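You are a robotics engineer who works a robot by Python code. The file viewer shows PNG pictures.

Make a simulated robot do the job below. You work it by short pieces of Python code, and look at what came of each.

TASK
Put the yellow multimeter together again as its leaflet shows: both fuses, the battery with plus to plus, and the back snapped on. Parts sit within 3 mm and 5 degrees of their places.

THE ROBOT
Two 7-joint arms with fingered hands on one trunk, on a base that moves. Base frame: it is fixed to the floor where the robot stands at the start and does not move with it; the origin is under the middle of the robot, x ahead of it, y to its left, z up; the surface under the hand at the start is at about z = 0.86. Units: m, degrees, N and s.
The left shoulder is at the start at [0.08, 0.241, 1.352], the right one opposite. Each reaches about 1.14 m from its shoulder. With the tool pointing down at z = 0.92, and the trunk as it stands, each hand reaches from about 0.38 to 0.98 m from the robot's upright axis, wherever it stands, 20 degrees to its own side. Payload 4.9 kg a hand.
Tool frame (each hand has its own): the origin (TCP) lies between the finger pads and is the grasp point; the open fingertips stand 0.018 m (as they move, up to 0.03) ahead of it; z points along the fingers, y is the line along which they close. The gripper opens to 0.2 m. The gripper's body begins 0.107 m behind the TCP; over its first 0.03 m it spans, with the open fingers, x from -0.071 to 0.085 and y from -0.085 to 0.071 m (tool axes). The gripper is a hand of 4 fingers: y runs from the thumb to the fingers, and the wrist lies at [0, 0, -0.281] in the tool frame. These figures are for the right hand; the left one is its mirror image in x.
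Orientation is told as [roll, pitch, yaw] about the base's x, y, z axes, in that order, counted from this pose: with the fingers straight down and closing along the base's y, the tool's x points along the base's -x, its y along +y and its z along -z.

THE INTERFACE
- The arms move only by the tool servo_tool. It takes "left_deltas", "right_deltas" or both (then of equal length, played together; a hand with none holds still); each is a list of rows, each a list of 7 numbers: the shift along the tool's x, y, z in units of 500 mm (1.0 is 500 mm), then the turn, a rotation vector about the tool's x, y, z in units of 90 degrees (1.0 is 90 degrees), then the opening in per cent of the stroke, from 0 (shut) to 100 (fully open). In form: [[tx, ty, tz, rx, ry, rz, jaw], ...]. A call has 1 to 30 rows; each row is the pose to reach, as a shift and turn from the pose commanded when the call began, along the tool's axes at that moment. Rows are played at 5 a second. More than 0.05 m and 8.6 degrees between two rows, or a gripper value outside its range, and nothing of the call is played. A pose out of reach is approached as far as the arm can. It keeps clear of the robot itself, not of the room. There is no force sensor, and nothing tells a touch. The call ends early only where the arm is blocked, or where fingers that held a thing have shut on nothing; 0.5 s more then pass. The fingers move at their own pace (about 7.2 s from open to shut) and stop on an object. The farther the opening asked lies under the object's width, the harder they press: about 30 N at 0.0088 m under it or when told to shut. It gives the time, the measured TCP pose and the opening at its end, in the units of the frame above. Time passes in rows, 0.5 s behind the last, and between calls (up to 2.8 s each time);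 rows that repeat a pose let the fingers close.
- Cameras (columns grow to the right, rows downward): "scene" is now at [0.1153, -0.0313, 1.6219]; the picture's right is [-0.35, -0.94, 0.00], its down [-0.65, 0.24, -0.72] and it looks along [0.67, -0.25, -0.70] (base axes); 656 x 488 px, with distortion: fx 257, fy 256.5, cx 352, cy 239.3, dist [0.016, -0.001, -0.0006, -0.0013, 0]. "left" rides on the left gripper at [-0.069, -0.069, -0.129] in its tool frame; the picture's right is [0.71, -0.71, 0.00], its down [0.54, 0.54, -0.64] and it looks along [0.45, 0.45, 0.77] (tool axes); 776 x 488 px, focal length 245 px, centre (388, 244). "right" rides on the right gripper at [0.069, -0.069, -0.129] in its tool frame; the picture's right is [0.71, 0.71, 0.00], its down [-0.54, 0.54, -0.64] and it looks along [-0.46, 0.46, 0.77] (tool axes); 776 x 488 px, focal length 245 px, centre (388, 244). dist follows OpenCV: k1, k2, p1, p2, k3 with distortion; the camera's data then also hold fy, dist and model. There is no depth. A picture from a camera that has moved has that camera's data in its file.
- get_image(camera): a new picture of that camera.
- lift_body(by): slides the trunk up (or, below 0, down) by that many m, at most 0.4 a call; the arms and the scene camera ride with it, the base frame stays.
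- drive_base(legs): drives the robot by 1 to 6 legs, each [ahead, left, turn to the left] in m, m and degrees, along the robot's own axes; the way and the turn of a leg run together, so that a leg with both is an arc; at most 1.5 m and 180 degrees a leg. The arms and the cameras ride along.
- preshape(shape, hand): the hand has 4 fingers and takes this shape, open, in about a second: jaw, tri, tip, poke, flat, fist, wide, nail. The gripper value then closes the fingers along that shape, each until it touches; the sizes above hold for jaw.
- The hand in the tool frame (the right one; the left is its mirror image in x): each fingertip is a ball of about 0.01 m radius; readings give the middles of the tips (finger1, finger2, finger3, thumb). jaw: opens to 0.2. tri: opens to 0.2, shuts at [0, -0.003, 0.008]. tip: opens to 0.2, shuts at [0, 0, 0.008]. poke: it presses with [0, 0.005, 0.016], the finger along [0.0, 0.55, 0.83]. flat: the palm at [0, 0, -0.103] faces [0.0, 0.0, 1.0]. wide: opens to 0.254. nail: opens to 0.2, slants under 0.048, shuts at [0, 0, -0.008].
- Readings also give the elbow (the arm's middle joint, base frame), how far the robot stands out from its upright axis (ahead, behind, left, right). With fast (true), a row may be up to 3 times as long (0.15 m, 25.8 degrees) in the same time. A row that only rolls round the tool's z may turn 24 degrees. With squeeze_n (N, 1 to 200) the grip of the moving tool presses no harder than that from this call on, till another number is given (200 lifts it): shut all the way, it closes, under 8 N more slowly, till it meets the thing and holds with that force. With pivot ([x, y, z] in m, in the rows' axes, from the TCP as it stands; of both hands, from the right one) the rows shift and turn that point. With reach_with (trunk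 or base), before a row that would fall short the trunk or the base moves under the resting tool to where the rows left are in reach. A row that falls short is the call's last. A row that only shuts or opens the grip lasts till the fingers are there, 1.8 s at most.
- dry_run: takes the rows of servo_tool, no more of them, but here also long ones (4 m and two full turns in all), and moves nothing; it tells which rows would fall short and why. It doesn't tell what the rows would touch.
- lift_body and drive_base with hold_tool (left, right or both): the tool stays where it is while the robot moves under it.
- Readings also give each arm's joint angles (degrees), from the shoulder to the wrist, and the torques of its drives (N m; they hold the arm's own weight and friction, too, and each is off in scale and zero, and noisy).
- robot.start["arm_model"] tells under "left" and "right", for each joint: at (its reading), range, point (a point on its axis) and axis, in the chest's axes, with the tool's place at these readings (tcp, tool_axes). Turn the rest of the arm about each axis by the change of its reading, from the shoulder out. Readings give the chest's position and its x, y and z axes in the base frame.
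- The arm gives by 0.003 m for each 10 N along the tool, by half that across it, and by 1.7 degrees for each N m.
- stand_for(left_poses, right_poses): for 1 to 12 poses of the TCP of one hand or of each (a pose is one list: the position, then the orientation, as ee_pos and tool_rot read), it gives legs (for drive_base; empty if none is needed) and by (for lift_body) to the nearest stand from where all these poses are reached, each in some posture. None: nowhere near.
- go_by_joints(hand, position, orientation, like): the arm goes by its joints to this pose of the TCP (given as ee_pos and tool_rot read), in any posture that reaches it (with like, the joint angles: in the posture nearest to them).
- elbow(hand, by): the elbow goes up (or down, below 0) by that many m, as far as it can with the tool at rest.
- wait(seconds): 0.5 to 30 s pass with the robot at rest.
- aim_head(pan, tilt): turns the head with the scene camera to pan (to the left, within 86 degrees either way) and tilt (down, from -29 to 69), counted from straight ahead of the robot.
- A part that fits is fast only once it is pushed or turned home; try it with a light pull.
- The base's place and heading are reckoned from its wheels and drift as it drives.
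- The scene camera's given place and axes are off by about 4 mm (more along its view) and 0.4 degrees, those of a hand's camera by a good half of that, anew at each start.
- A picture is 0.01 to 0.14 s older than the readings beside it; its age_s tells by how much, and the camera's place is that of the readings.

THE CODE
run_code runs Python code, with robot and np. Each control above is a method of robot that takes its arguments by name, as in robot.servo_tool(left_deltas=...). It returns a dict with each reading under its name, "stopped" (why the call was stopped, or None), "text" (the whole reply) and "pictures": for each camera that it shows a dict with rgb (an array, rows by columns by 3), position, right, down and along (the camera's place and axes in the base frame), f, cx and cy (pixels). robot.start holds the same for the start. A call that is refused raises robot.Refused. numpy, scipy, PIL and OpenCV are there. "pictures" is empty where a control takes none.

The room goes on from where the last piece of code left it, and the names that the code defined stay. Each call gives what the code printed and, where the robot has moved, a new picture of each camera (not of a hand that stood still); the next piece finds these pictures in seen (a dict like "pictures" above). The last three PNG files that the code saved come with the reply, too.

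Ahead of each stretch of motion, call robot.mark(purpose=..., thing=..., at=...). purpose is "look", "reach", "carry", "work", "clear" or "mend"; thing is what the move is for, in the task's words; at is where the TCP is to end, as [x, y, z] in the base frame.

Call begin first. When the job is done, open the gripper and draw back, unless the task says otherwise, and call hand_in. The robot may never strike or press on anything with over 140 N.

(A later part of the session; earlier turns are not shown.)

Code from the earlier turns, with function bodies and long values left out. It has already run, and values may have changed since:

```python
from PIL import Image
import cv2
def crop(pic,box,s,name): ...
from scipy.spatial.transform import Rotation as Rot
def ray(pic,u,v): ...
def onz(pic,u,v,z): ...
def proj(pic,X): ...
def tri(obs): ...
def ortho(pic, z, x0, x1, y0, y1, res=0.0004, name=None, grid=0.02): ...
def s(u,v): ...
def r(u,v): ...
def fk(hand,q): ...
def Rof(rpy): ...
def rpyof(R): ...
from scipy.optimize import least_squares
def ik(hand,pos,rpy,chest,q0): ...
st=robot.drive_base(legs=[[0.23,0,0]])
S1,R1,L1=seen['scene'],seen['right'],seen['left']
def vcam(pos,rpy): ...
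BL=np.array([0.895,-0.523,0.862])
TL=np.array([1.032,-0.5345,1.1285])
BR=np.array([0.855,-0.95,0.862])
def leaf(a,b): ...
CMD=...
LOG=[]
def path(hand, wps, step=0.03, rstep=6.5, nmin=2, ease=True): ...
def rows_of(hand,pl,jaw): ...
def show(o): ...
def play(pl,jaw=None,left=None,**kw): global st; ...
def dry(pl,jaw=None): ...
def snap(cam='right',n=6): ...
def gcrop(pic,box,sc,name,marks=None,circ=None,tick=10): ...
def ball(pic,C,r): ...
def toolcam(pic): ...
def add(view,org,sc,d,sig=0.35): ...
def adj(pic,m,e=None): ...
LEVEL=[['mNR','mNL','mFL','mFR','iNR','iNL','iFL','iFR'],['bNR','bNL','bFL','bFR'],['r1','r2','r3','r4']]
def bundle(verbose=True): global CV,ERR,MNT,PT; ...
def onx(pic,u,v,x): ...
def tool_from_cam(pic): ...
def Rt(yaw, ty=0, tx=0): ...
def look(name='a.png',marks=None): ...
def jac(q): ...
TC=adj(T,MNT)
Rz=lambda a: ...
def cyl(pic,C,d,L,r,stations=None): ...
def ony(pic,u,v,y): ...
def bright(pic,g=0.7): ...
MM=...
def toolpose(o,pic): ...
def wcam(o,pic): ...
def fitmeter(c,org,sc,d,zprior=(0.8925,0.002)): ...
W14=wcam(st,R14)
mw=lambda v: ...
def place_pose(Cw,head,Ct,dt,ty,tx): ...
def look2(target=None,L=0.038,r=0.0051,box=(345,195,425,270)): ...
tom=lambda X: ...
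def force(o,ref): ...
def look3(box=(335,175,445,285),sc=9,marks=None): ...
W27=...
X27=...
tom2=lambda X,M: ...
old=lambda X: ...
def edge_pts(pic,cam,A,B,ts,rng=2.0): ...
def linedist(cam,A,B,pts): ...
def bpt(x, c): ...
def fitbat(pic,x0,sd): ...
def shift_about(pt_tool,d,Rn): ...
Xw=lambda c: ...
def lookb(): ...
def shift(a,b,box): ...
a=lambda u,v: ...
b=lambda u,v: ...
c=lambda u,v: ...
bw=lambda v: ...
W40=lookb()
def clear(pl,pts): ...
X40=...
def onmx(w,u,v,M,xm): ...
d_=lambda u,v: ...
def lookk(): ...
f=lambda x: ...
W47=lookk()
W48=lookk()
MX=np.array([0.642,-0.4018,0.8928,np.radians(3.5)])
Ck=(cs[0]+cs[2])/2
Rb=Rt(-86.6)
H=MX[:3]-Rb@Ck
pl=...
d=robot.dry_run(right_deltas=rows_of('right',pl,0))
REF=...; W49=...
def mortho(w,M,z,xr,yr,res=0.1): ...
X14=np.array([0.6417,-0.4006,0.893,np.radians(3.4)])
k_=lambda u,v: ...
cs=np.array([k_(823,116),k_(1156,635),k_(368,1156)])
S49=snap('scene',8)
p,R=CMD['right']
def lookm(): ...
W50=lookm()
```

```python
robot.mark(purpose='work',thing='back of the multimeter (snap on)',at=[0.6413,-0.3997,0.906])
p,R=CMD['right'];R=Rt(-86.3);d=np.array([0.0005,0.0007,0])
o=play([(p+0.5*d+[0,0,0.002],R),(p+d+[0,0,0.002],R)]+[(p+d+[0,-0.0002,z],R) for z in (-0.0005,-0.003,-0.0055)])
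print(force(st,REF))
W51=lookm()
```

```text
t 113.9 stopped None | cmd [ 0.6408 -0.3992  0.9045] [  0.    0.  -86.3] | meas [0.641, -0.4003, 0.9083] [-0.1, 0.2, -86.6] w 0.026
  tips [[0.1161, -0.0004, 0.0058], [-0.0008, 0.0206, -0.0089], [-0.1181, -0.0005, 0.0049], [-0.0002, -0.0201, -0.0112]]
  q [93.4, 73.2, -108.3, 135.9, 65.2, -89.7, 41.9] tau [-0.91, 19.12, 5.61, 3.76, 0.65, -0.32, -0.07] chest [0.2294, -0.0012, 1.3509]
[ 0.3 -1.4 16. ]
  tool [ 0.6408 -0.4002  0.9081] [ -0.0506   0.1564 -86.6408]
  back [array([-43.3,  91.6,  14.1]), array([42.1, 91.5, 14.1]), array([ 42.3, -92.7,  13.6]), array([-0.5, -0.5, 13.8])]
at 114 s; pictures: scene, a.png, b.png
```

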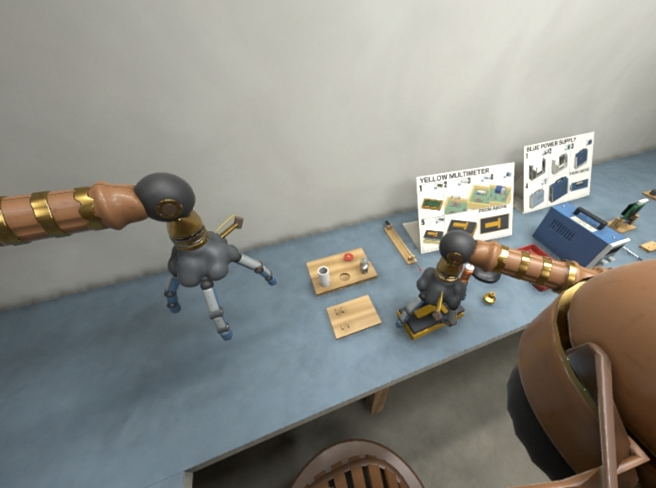

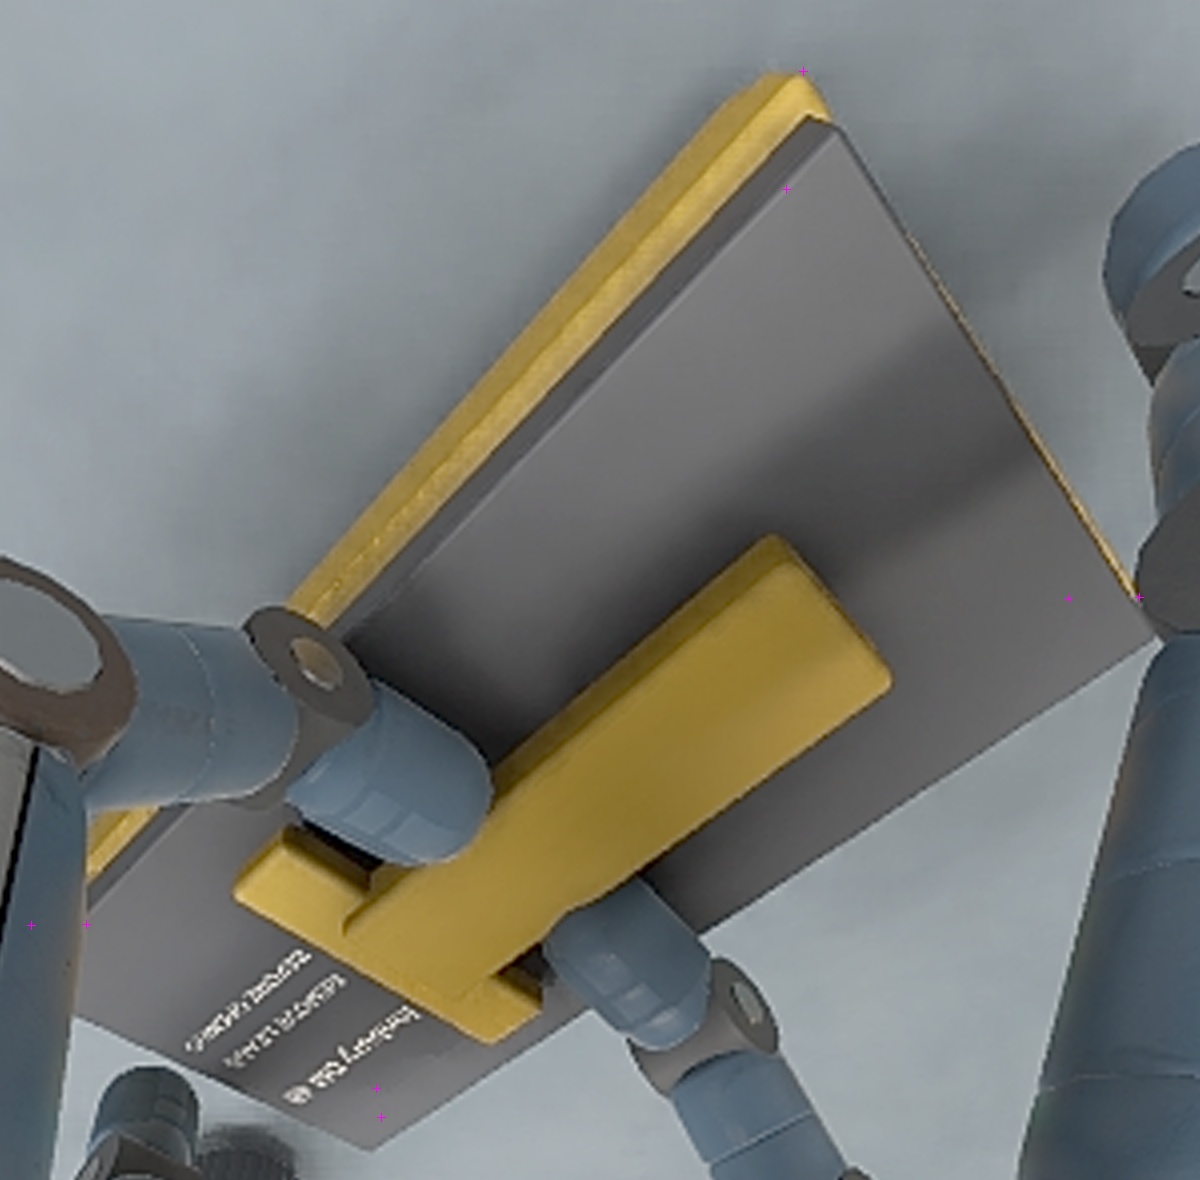

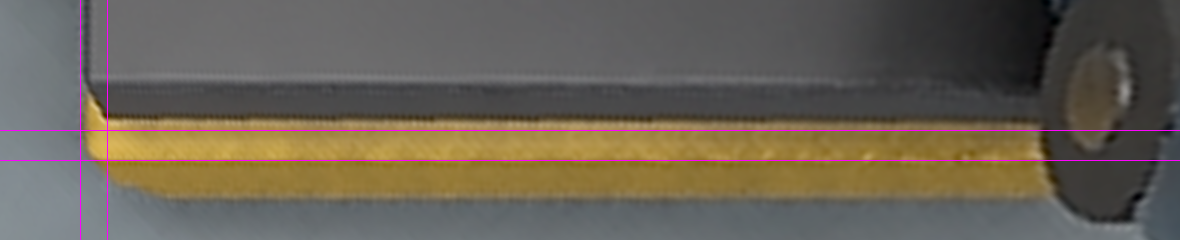

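```python
# edges of the back in its own frame (x across, y along, z up from its top); g = dimensions
def kedges(g):
    w,l,sw,sh,sl,cw,ch,cy,h=g
    return [((-w,l,0),(w,l,0),(0.08,0.92)),((w,l,0),(w,-l,0),(0.04,0.4)),((w,l,0),(w,-l,0),(0.68,0.96)),((w,-l,0),(-w,-l,0),(0.42,0.62)),((w,-l,0),(-w,-l,0),(0.04,0.16)),
     ((-w,l,-h),(-w,-l,-h),(0.04,0.4)),((sw,sl,sh),(sw,0.02,sh),(0.08,0.95)),((-sw,sl,0),(-sw,0.02,0),(0.08,0.95)),((-cw,cy,ch),(cw,cy,ch),(0.1,0.9)),((cw,cy,ch),(cw,cy+0.015,ch),(0.25,0.75))]
def kpt(x,c): return x[:3]+Rot.from_euler('xyz',x[3:6]).as_matrix()@np.array(c)
g0=np.array([0.0427,0.0922,0.012,0.01,0.062,0.030,0.007,-0.038,0.012])
def fitback(W,x0,g,fit_g=False,sd=(.005,.005,.005,.05,.05,.05)):
    x=np.r_[x0,g];xp=x.copy();sdv=np.r_[sd,np.full(9,0.002 if fit_g else 1e-6)]
    for it in range(4):
        Es=[edge_pts(W,W,kpt(x,a_),kpt(x,b_),np.linspace(*t,8),(3.0,2,1.2,1.0)[it]) for a_,b_,t in kedges(x[6:])]
        f=lambda x:np.r_[np.concatenate([linedist(W,kpt(x,a_),kpt(x,b_),e) for (a_,b_,t),e in zip(kedges(x[6:]),Es)])/0.4,(x-xp)/sdv]
        so=least_squares(f,x,x_scale=0.001,loss='soft_l1');x=so.x
    return x,0.4*np.sqrt(np.mean(so.fun[:80]**2)),Es
x47,e,_=fitback(W47,np.r_[1.0578,-0.3002,0.8752,0,0,np.radians(3.4)],g0,True,(.003,.003,.0001,.001,.001,.02));G_=x47[6:];print('dims',G_*1000,e)
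def report(W,z0,left=True):
    x,e,Es=fitback(W,np.r_[MX[:2]+[0,-0.0004],MX[2]+z0,0,0,MX[3]],G_)
    print('centre',tom(x[:3]),'rpy',(np.degrees(x[3:6])-[0,0,np.degrees(MX[3])]).round(2),'rms',round(e,2),'corner z',[tom(kpt(x,(sx*G_[0],sy*G_[1],0)))[2] for sx,sy in((-1,1),(1,1),(1,-1),(-1,-1))]);return x,Es
report(W49,0.027);report(W50,0.0175);x,Es=report(W51,0.016)
gcrop(bright(W51,0.6),(255,25,555,320),4,'a.png',marks=np.vstack(Es),circ=[proj(W51,[kpt(x,a_),kpt(x,b_)]) for a_,b_,t in kedges(G_)])
S51=snap('scene',8);gcrop(S51,(385,280,475,345),12,'b.png')
A,B=np.meshgrid(np.linspace(0.0,0.7,1200),np.linspace(0.5,0,650));X=BL+A[...,None]*(BR-BL)+B[...,None]*(TL-BL)
uv=proj(R1,X.reshape(-1,3)).astype(np.float32).reshape(*A.shape,2);Image.fromarray(cv2.remap(R1['rgb'],uv[...,0],uv[...,1],cv2.INTER_CUBIC)).save('c.png')
```

```text
dims [ 41.6883  91.819   13.2851   8.5388  62.      28.9349   6.4899 -38.2761
  11.3087] 0.2338512195608674
centre [ 2.1  0.4 26.9] rpy [-0.2  -0.49 -0.33] rms 0.27 corner z [np.float64(26.3), np.float64(27.0), np.float64(27.6), np.float64(26.9)]
centre [ 0.3 -0.7 18.2] rpy [0.62 1.85 0.15] rms 0.56 corner z [np.float64(20.5), np.float64(17.8), np.float64(15.8), np.float64(18.5)]
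centre [ 0.3 -0.4 16.8] rpy [1.07 3.43 0.54] rms 0.6 corner z [np.float64(21.0), np.float64(16.0), np.float64(12.6), np.float64(17.6)]
at 114 s; pictures: a.png, b.png, c.png
```

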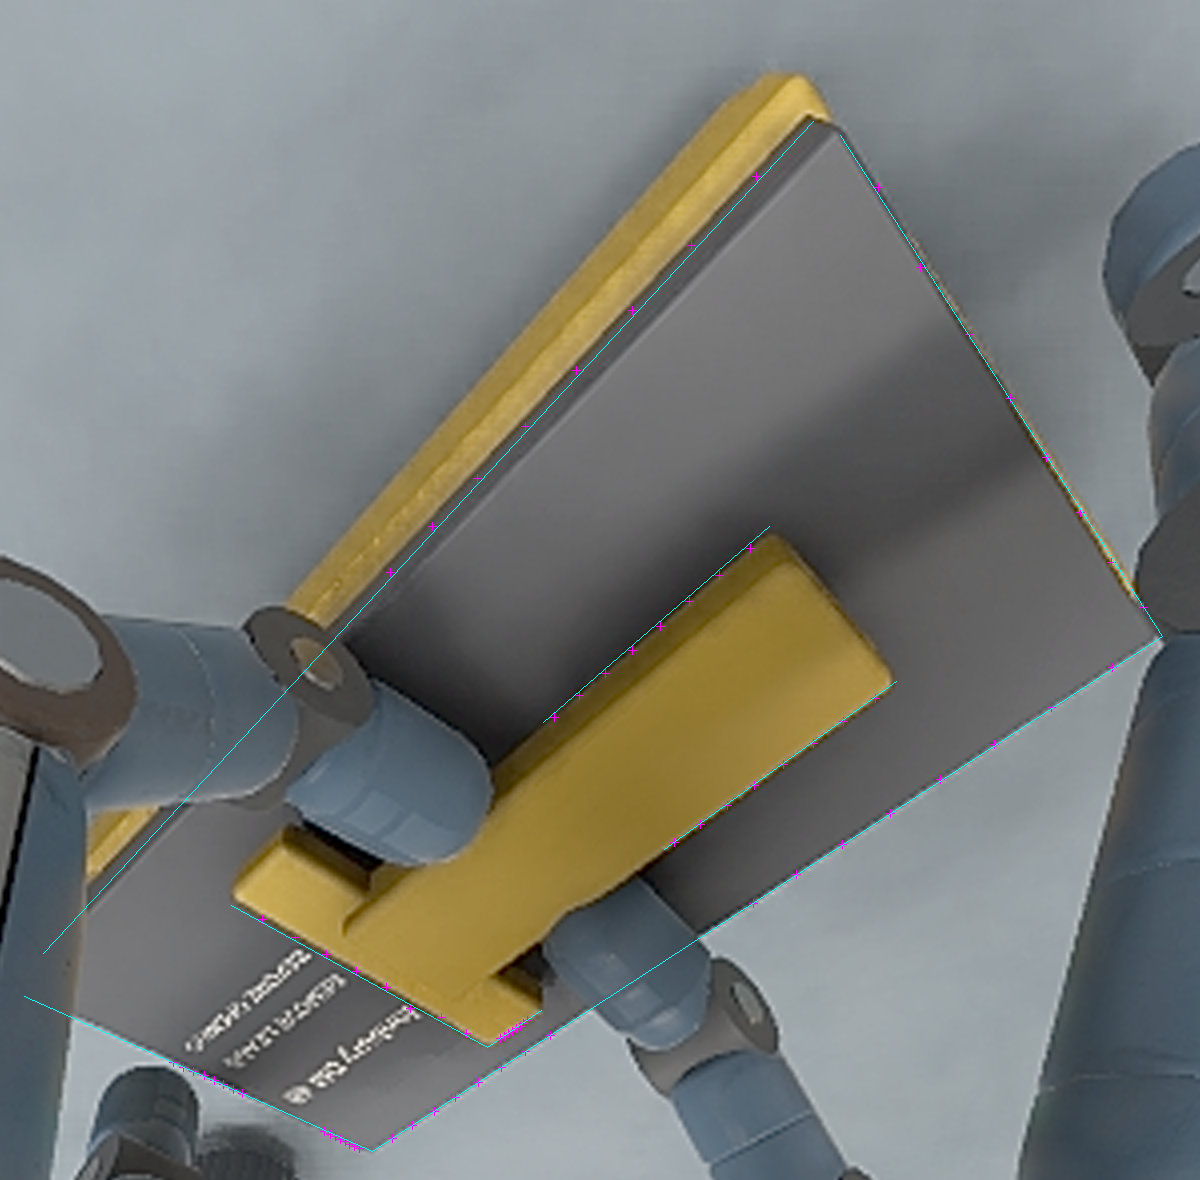

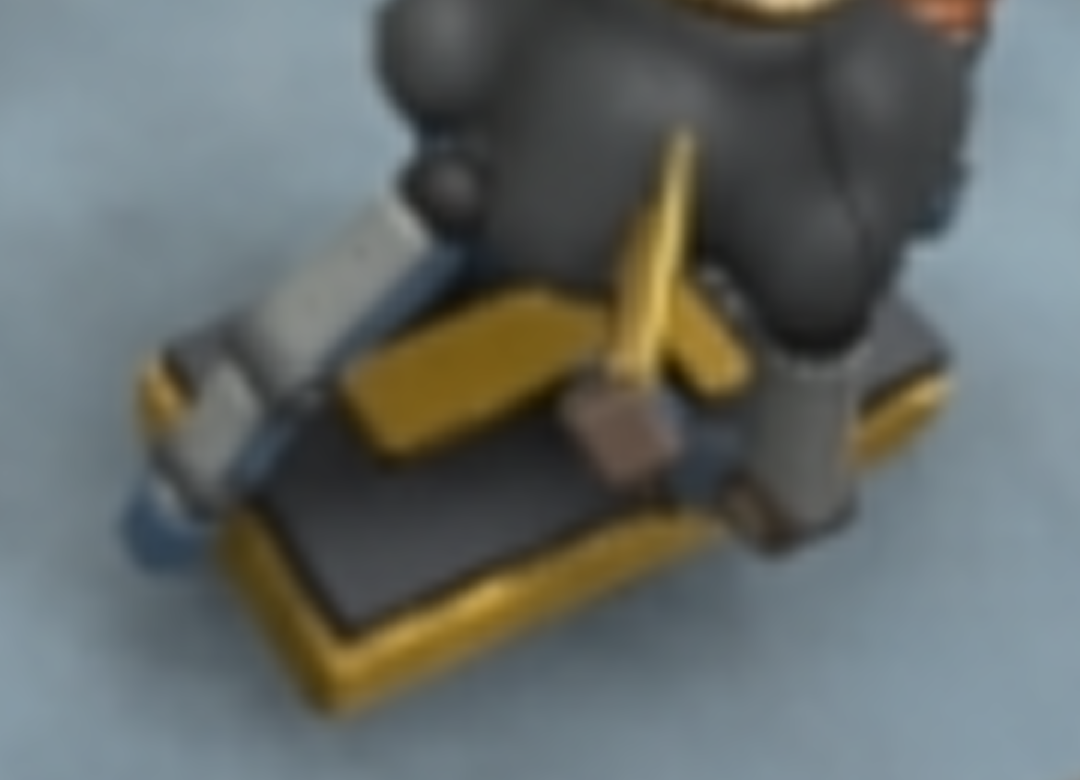

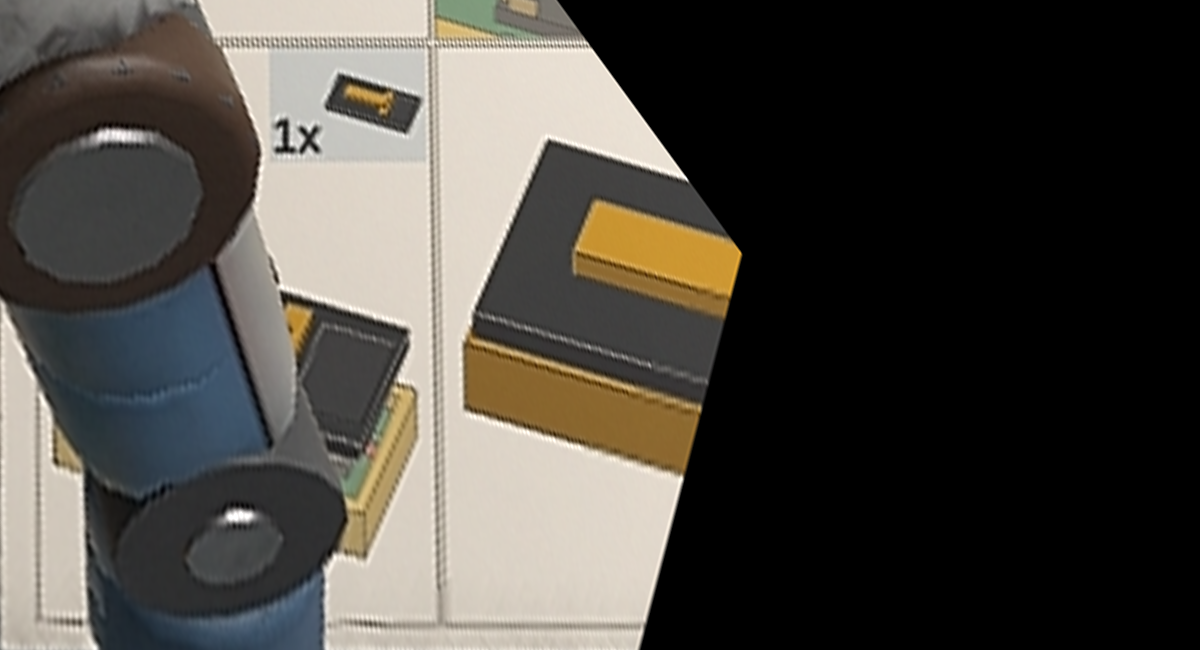

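```python
import inspect
print(CMD['right'])
print(st['text'][:1500])
r=robot.get_image(camera='right'); s=robot.get_image(camera='scene')
from PIL import Image
Image.fromarray(r['pictures']['right']['rgb']).resize((1552,976),Image.LANCZOS).save('/tmp/a.png')
Image.fromarray(s['pictures']['scene']['rgb']).resize((1312,976),Image.LANCZOS).save('/tmp/b.png')
```

```text
[array([ 0.6408, -0.3992,  0.9045]), array([[-0.0645,  0.9979,  0.    ],
       [ 0.9979,  0.0645,  0.    ],
       [ 0.    ,  0.    , -1.    ]])]
time_s: 113.9
left_ee_pos: [0.7777, 0.1407, 1.0949]
left_tool_rot: [0.0, 0.1, -0.1]
left_width: 0.2001
left_shape: jaw
left_fingertips: [[-0.11, 0.0, 0.0083], [-0.0004, 0.1094, 0.0086], [0.11, 0.0, 0.0081], [0.0006, -0.1109, 0.0082]]
left_joint angles: [46.4, 101.6, -93.6, 123.9, -82.5, 80.6, -13.5]
left_joint torques: [-2.7, 30.51, 13.91, -4.45, -0.23, -0.07, 0.26]
left_elbow: [0.6381, 0.53, 1.4378]
right_ee_pos: [0.641, -0.4003, 0.9083]
right_tool_rot: [-0.1, 0.2, -86.6]
right_width: 0.026
right_shape: nail
right_fingertips: [[0.1161, -0.0004, 0.0058], [-0.0008, 0.0206, -0.0089], [-0.1181, -0.0005, 0.0049], [-0.0002, -0.0201, -0.0112]]
right_joint angles: [93.4, 73.2, -108.3, 135.9, 65.2, -89.7, 41.9]
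right_joint torques: [-0.91, 19.12, 5.61, 3.76, 0.65, -0.32, -0.07]
right_elbow: [0.3211, -0.6667, 1.2084]
right joints allow a turn about the tool's z of: [140.0, -240.0]
trunk travel left (down, up): [-0.369, 0.471]
robot x, y, heading: [0.2267, 0.0006, 0.3]
stands out: [0.673, 0.3, 0.611, 0.757]
chest position: [0.2294, -0.0012, 1.3509]
chest axes: [[1.0, 0.0011, -0.0028], [-0.0011, 1.0, 0.0003], [0.0028, -0.0003, 1.0]]
head pan, tilt: [-20.3, 43.8]
at 114 s; pictures: a.png, b.png
```

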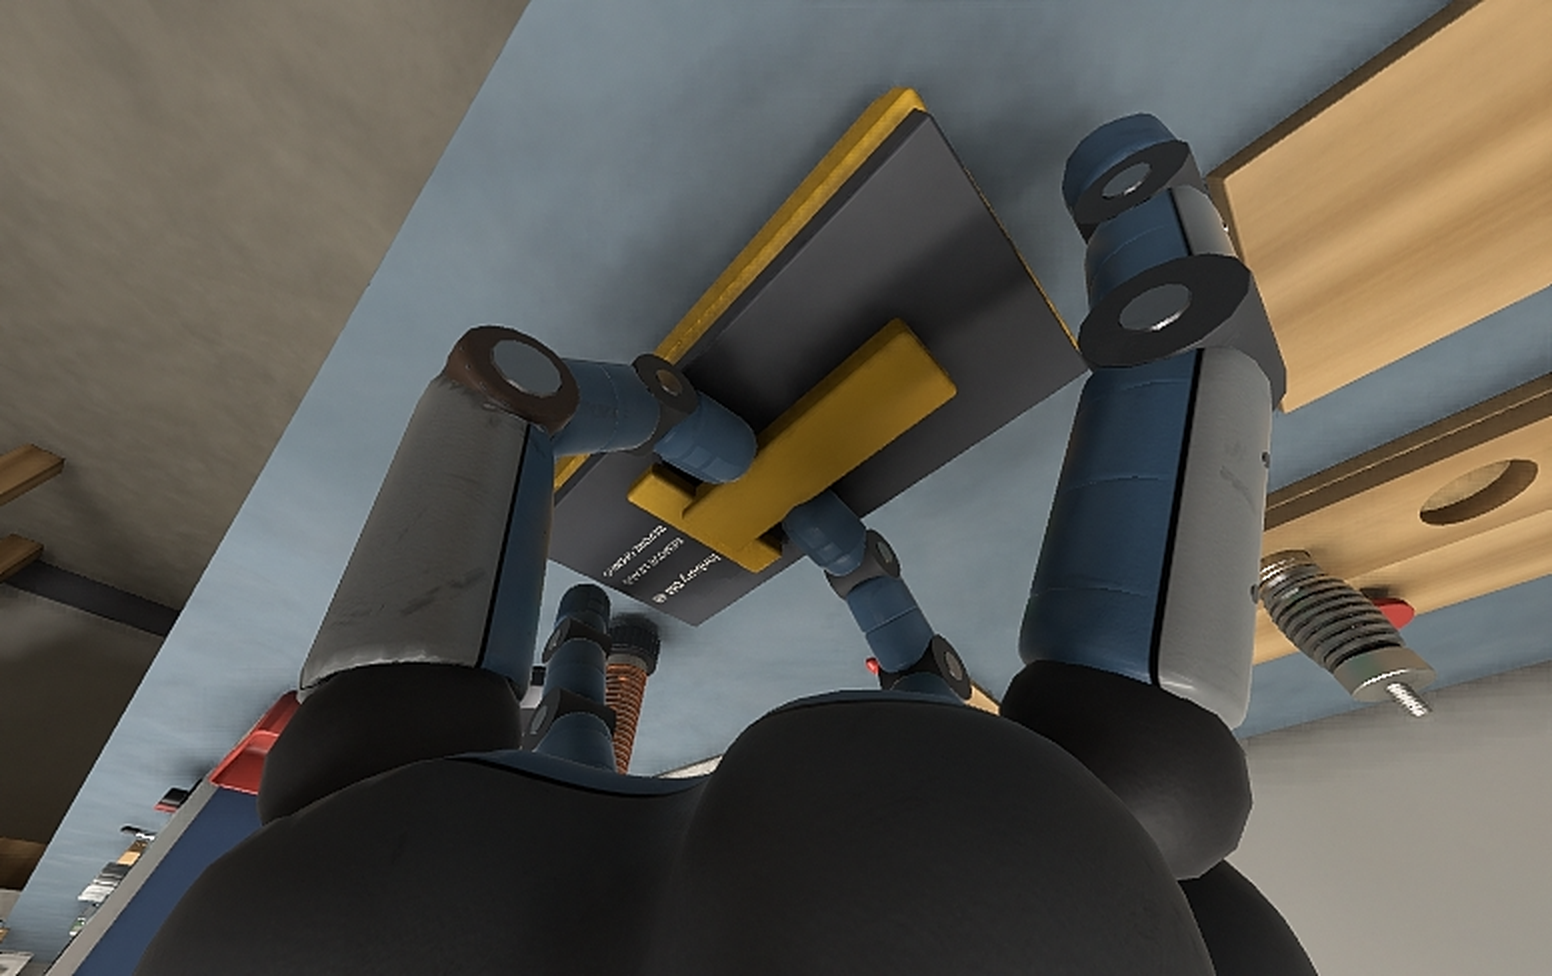

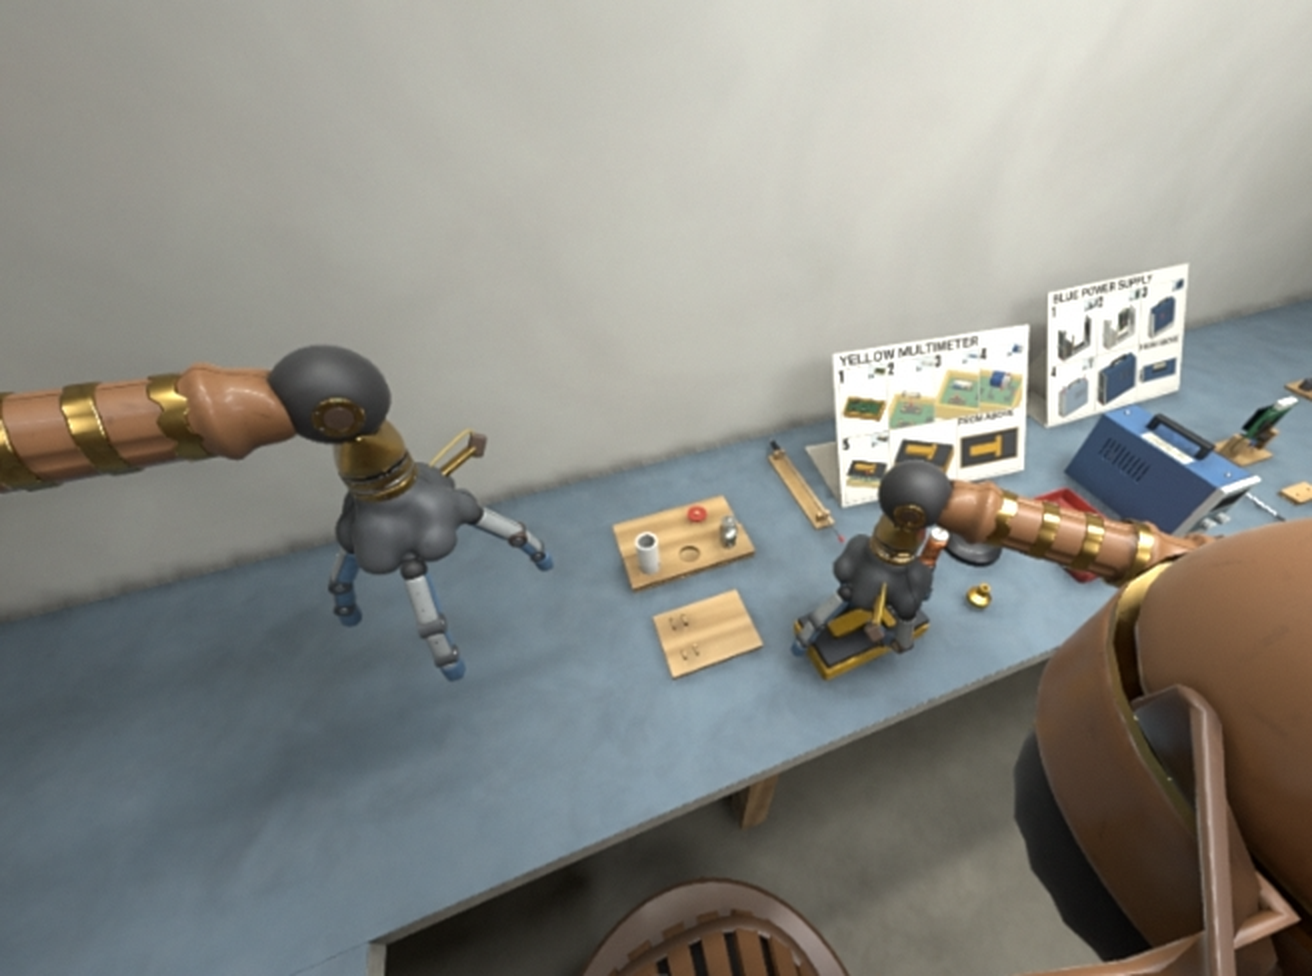

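```python
W=wcam(st,snap('right',8))
gcrop(bright(W,0.45),(400,30,560,200),7,'a.png')
gcrop(bright(W,0.45),(260,160,420,320),7,'b.png')
print(G_)
print(force(st,REF))
for c,R,o in LOG[-6:]:
    print(c.round(4),o['right_ee_pos'],o['right_tool_rot'],o['right_fingertips'][1],o['right_fingertips'][3],force(o,REF))
```

```text
[ 0.0417  0.0918  0.0133  0.0085  0.062   0.0289  0.0065 -0.0383  0.0113]
[ 0.3 -1.4 16. ]
[ 1.0564 -0.2961  0.8772] [1.0571, -0.2988, 0.8782] [0.0, 0.1, -86.8] [-0.0001, 0.0254, -0.0078] [-0.0002, -0.0262, -0.007] [-3.   2.6 -9.3]
[ 1.0574 -0.2953  0.8782] [1.0572, -0.298, 0.877] [0.0, 0.1, -86.8] [0.0, 0.0194, -0.0088] [-0.0001, -0.0205, -0.0093] [ -3.5   2.5 -12.8]
[ 1.0574 -0.2953  0.9062] [1.0578, -0.2977, 0.9051] [0.1, 0.0, -86.5] [-0.0012, 0.0195, -0.0086] [-0.0001, -0.0205, -0.0093] [ -1.    3.  -16.9]
[ 0.6412 -0.3997  0.923 ] [0.6432, -0.3998, 0.9212] [0.1, 0.1, -86.5] [-0.0012, 0.0195, -0.0086] [-0.0001, -0.0205, -0.0093] [-0. -0. -0.]
[ 0.6403 -0.3997  0.91  ] [0.6412, -0.4009, 0.9115] [0.0, 0.1, -86.5] [-0.0012, 0.0195, -0.0086] [-0.0007, -0.0199, -0.0098] [ 1.2 -0.6  7.1]
[ 0.6408 -0.3992  0.9045] [0.641, -0.4003, 0.9083] [-0.1, 0.2, -86.6] [-0.0008, 0.0206, -0.0089] [-0.0002, -0.0201, -0.0112] [ 0.3 -1.4 16. ]
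at 114 s; pictures: a.png, b.png
```

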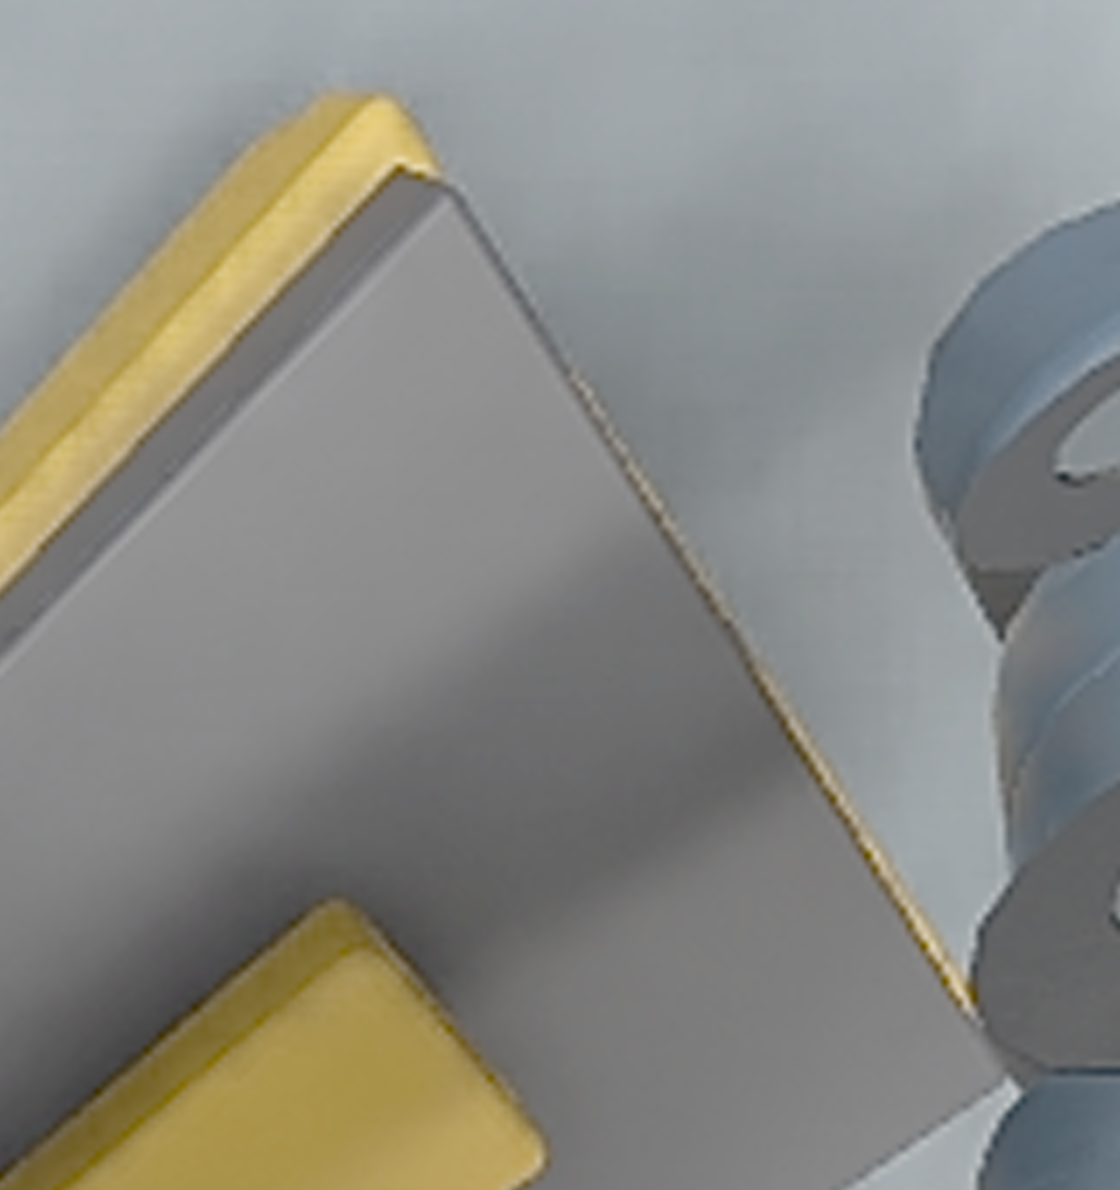

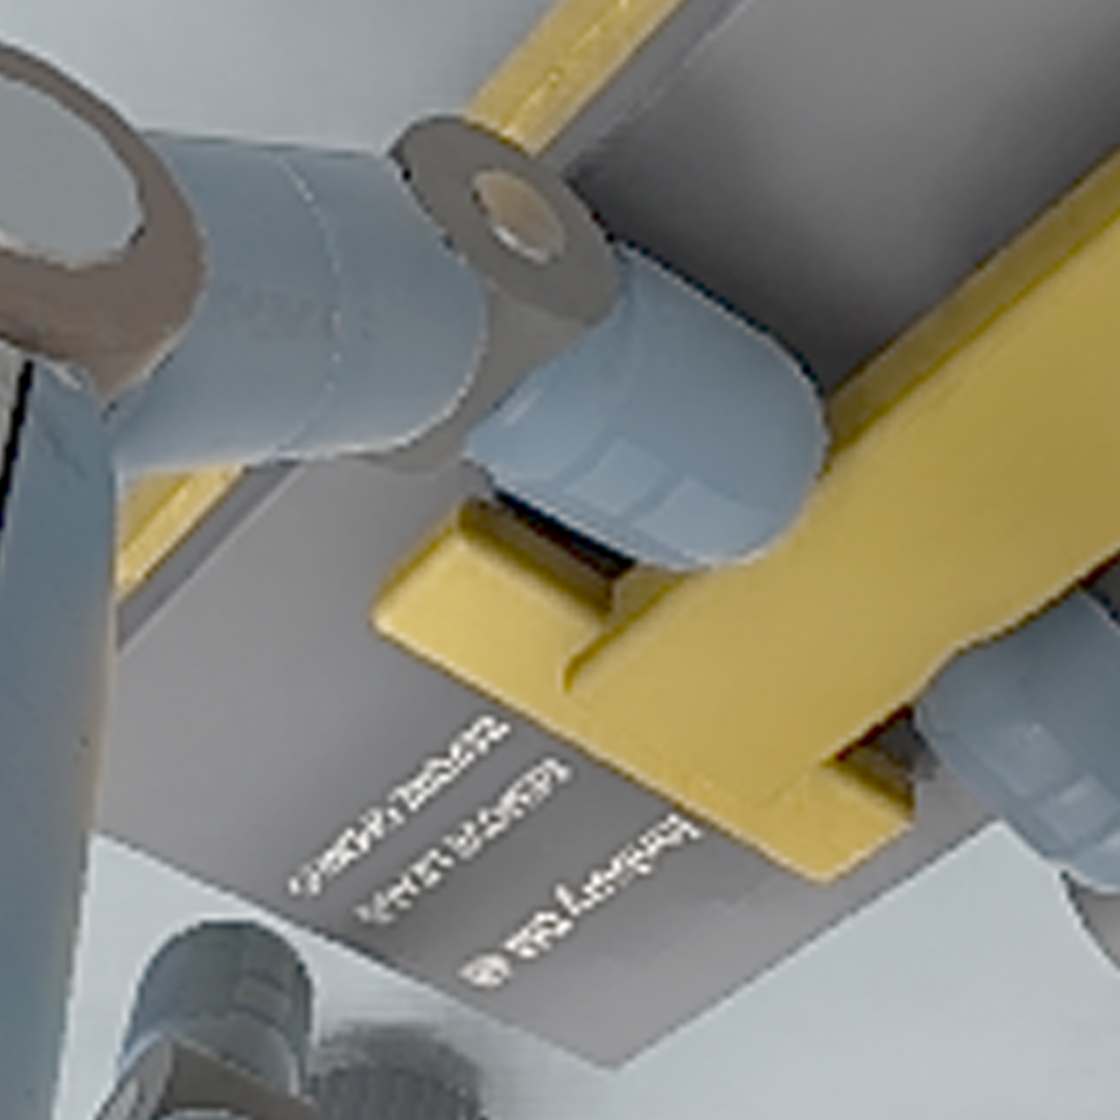

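```python
robot.mark(purpose='work',thing='back of the multimeter (snap it on)',at=[0.6415,-0.3995,0.904])
o=play(path('right',[((0.6417,-0.3988,0.8975),Rt(-86.2))],step=0.002,nmin=4),squeeze_n=18)
print(force(st,REF), st['right_fingertips'])
W52=lookm(); x52,E=report(W52,0.014)
gcrop(bright(W52,0.45),(400,30,560,200),7,'c.png')
```

```text
t 115.0 stopped None | cmd [ 0.6417 -0.3988  0.8975] [  0.    0.  -86.2] | meas [0.6413, -0.401, 0.9086] [-0.2, 0.1, -86.6] w 0.0276
  tips [[0.1151, 0.0, 0.0071], [-0.0009, 0.0215, -0.0102], [-0.1166, -0.0003, 0.006], [0.0, -0.0193, -0.0117]]
  q [93.2, 73.1, -108.4, 135.6, 65.2, -89.8, 41.8] tau [-1.65, 17.11, 1.94, 0.63, 0.08, 0.41, -0.13] chest [0.2283, -0.0011, 1.3506]
[-3.  -1.5 30.8] [[0.1151, 0.0, 0.0071], [-0.0009, 0.0215, -0.0102], [-0.1166, -0.0003, 0.006], [0.0, -0.0193, -0.0117]]
  tool [ 0.641  -0.4006  0.9078] [ -0.1729   0.0274 -86.6548]
  back [array([-43.1,  91.2,  13.7]), array([42.3, 91.1, 13.4]), array([ 42.5, -93.1,  13.3]), array([-0.3, -0.9, 13.5])]
centre [ 0.7 -0.9 17.6] rpy [1.08 3.65 0.56] rms 0.61 corner z [np.float64(22.0), np.float64(16.7), np.float64(13.2), np.float64(18.5)]
at 115 s; pictures: scene, a.png, b.png, c.png
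```

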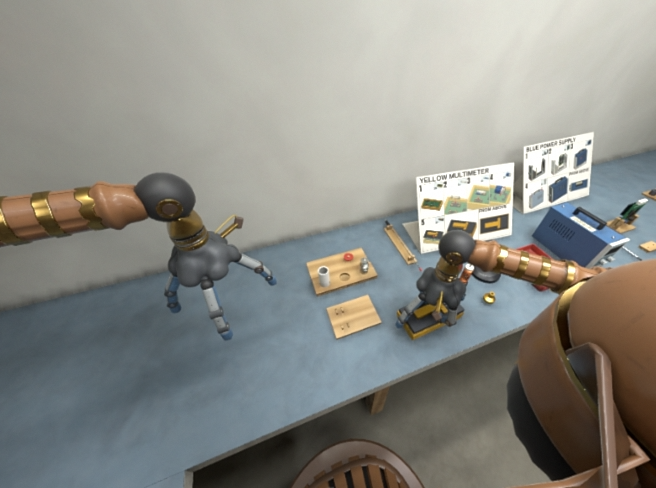

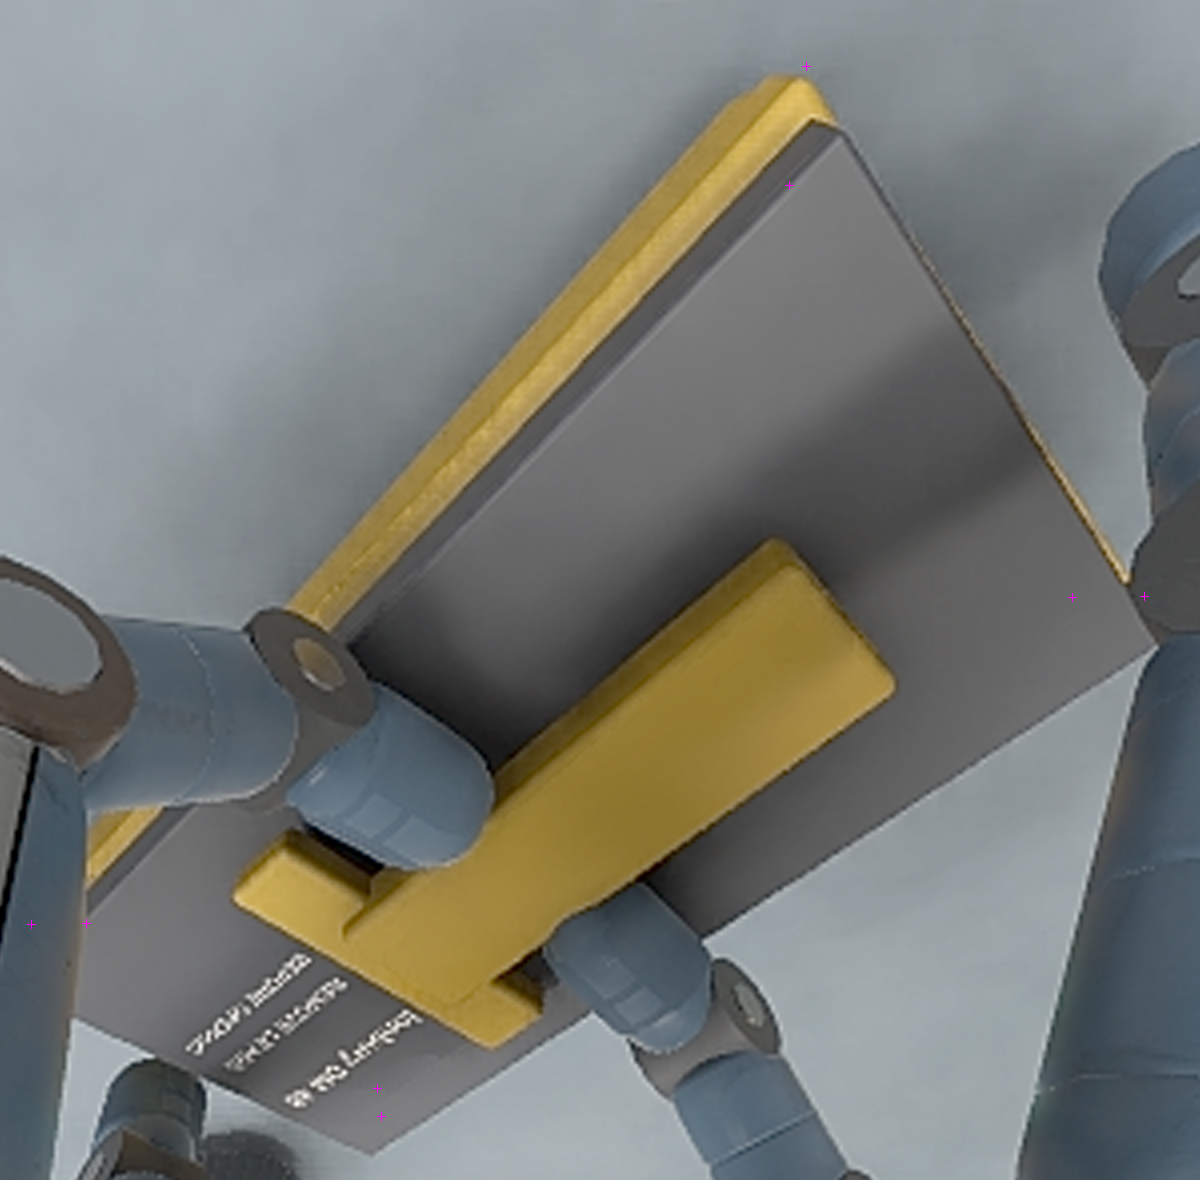

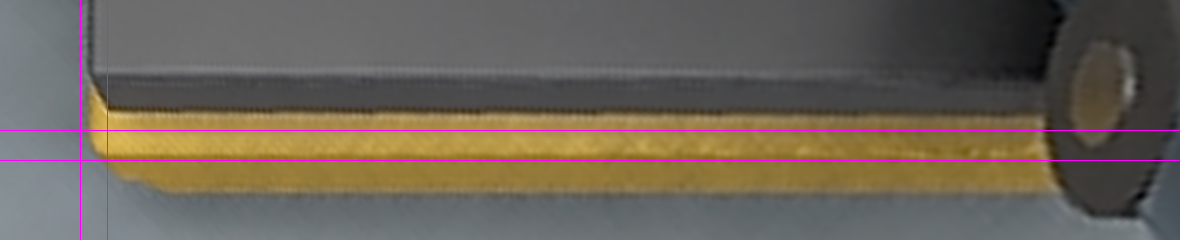

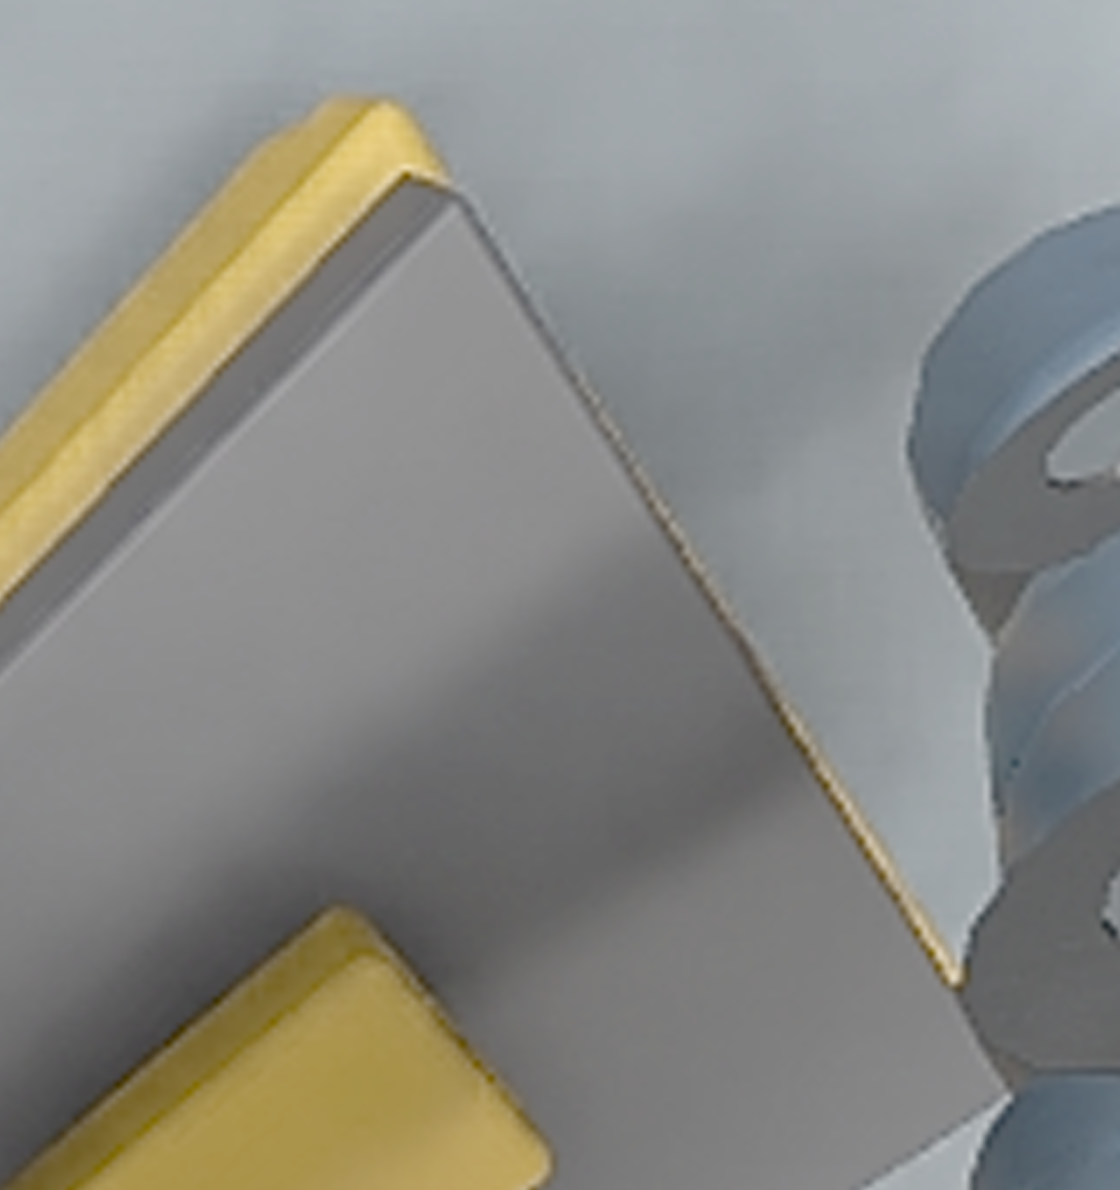

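```python
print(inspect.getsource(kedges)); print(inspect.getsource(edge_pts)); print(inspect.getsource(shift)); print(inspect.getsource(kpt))
for n,(w_,z0) in dict(W49=(W49,0.027),W50=(W50,0.018),W51=(W51,0.016),W52=(W52,0.016)).items():
    print(n); report(w_,z0)
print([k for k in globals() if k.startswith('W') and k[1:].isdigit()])
gcrop(bright(W49,0.5),(255,25,555,320),4,'a.png')
gcrop(bright(W50,0.5),(255,25,555,320),4,'b.png')
gcrop(bright(W52,0.5),(255,25,555,320),4,'c.png',marks=np.concatenate(E))
```

```text
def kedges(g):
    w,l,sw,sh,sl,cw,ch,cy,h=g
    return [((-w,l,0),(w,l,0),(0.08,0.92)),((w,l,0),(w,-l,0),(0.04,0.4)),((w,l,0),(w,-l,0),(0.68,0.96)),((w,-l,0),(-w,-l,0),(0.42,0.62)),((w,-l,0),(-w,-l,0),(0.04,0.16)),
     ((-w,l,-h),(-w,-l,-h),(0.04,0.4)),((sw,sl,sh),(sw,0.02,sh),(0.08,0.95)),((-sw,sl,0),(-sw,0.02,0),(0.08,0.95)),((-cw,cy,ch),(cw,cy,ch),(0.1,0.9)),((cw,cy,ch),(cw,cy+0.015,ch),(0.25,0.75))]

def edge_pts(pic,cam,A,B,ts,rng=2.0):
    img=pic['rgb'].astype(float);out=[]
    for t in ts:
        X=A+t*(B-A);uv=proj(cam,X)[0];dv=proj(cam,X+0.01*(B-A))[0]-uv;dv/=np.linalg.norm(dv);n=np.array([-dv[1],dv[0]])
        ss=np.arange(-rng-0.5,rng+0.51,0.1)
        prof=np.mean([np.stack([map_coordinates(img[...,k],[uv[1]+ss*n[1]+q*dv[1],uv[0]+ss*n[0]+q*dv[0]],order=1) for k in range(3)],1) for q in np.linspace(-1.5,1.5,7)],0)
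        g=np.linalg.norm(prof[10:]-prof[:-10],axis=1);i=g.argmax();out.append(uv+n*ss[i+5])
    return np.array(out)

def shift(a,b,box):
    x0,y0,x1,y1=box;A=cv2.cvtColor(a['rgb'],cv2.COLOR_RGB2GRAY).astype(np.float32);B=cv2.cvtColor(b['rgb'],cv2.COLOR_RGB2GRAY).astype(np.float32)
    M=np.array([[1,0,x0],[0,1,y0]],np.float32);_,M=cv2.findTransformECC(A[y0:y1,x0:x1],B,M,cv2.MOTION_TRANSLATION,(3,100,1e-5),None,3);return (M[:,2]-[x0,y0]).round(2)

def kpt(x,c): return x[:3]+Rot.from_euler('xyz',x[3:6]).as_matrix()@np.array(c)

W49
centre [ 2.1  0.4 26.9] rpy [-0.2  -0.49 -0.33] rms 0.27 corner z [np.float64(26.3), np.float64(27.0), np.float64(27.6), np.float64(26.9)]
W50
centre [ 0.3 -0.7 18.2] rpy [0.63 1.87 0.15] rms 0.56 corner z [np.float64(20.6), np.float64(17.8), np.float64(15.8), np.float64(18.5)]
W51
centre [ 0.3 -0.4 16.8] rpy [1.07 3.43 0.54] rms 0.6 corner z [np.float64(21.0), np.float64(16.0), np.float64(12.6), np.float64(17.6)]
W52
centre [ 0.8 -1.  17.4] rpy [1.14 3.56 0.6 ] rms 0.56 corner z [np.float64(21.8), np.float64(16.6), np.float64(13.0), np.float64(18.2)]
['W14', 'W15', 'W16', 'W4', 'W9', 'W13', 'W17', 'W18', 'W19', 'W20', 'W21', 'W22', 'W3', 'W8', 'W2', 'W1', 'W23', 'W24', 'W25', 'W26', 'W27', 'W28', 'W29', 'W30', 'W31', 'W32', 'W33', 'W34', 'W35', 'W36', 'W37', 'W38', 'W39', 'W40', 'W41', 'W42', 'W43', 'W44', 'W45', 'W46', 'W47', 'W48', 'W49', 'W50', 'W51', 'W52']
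at 115 s; pictures: a.png, b.png, c.png
```

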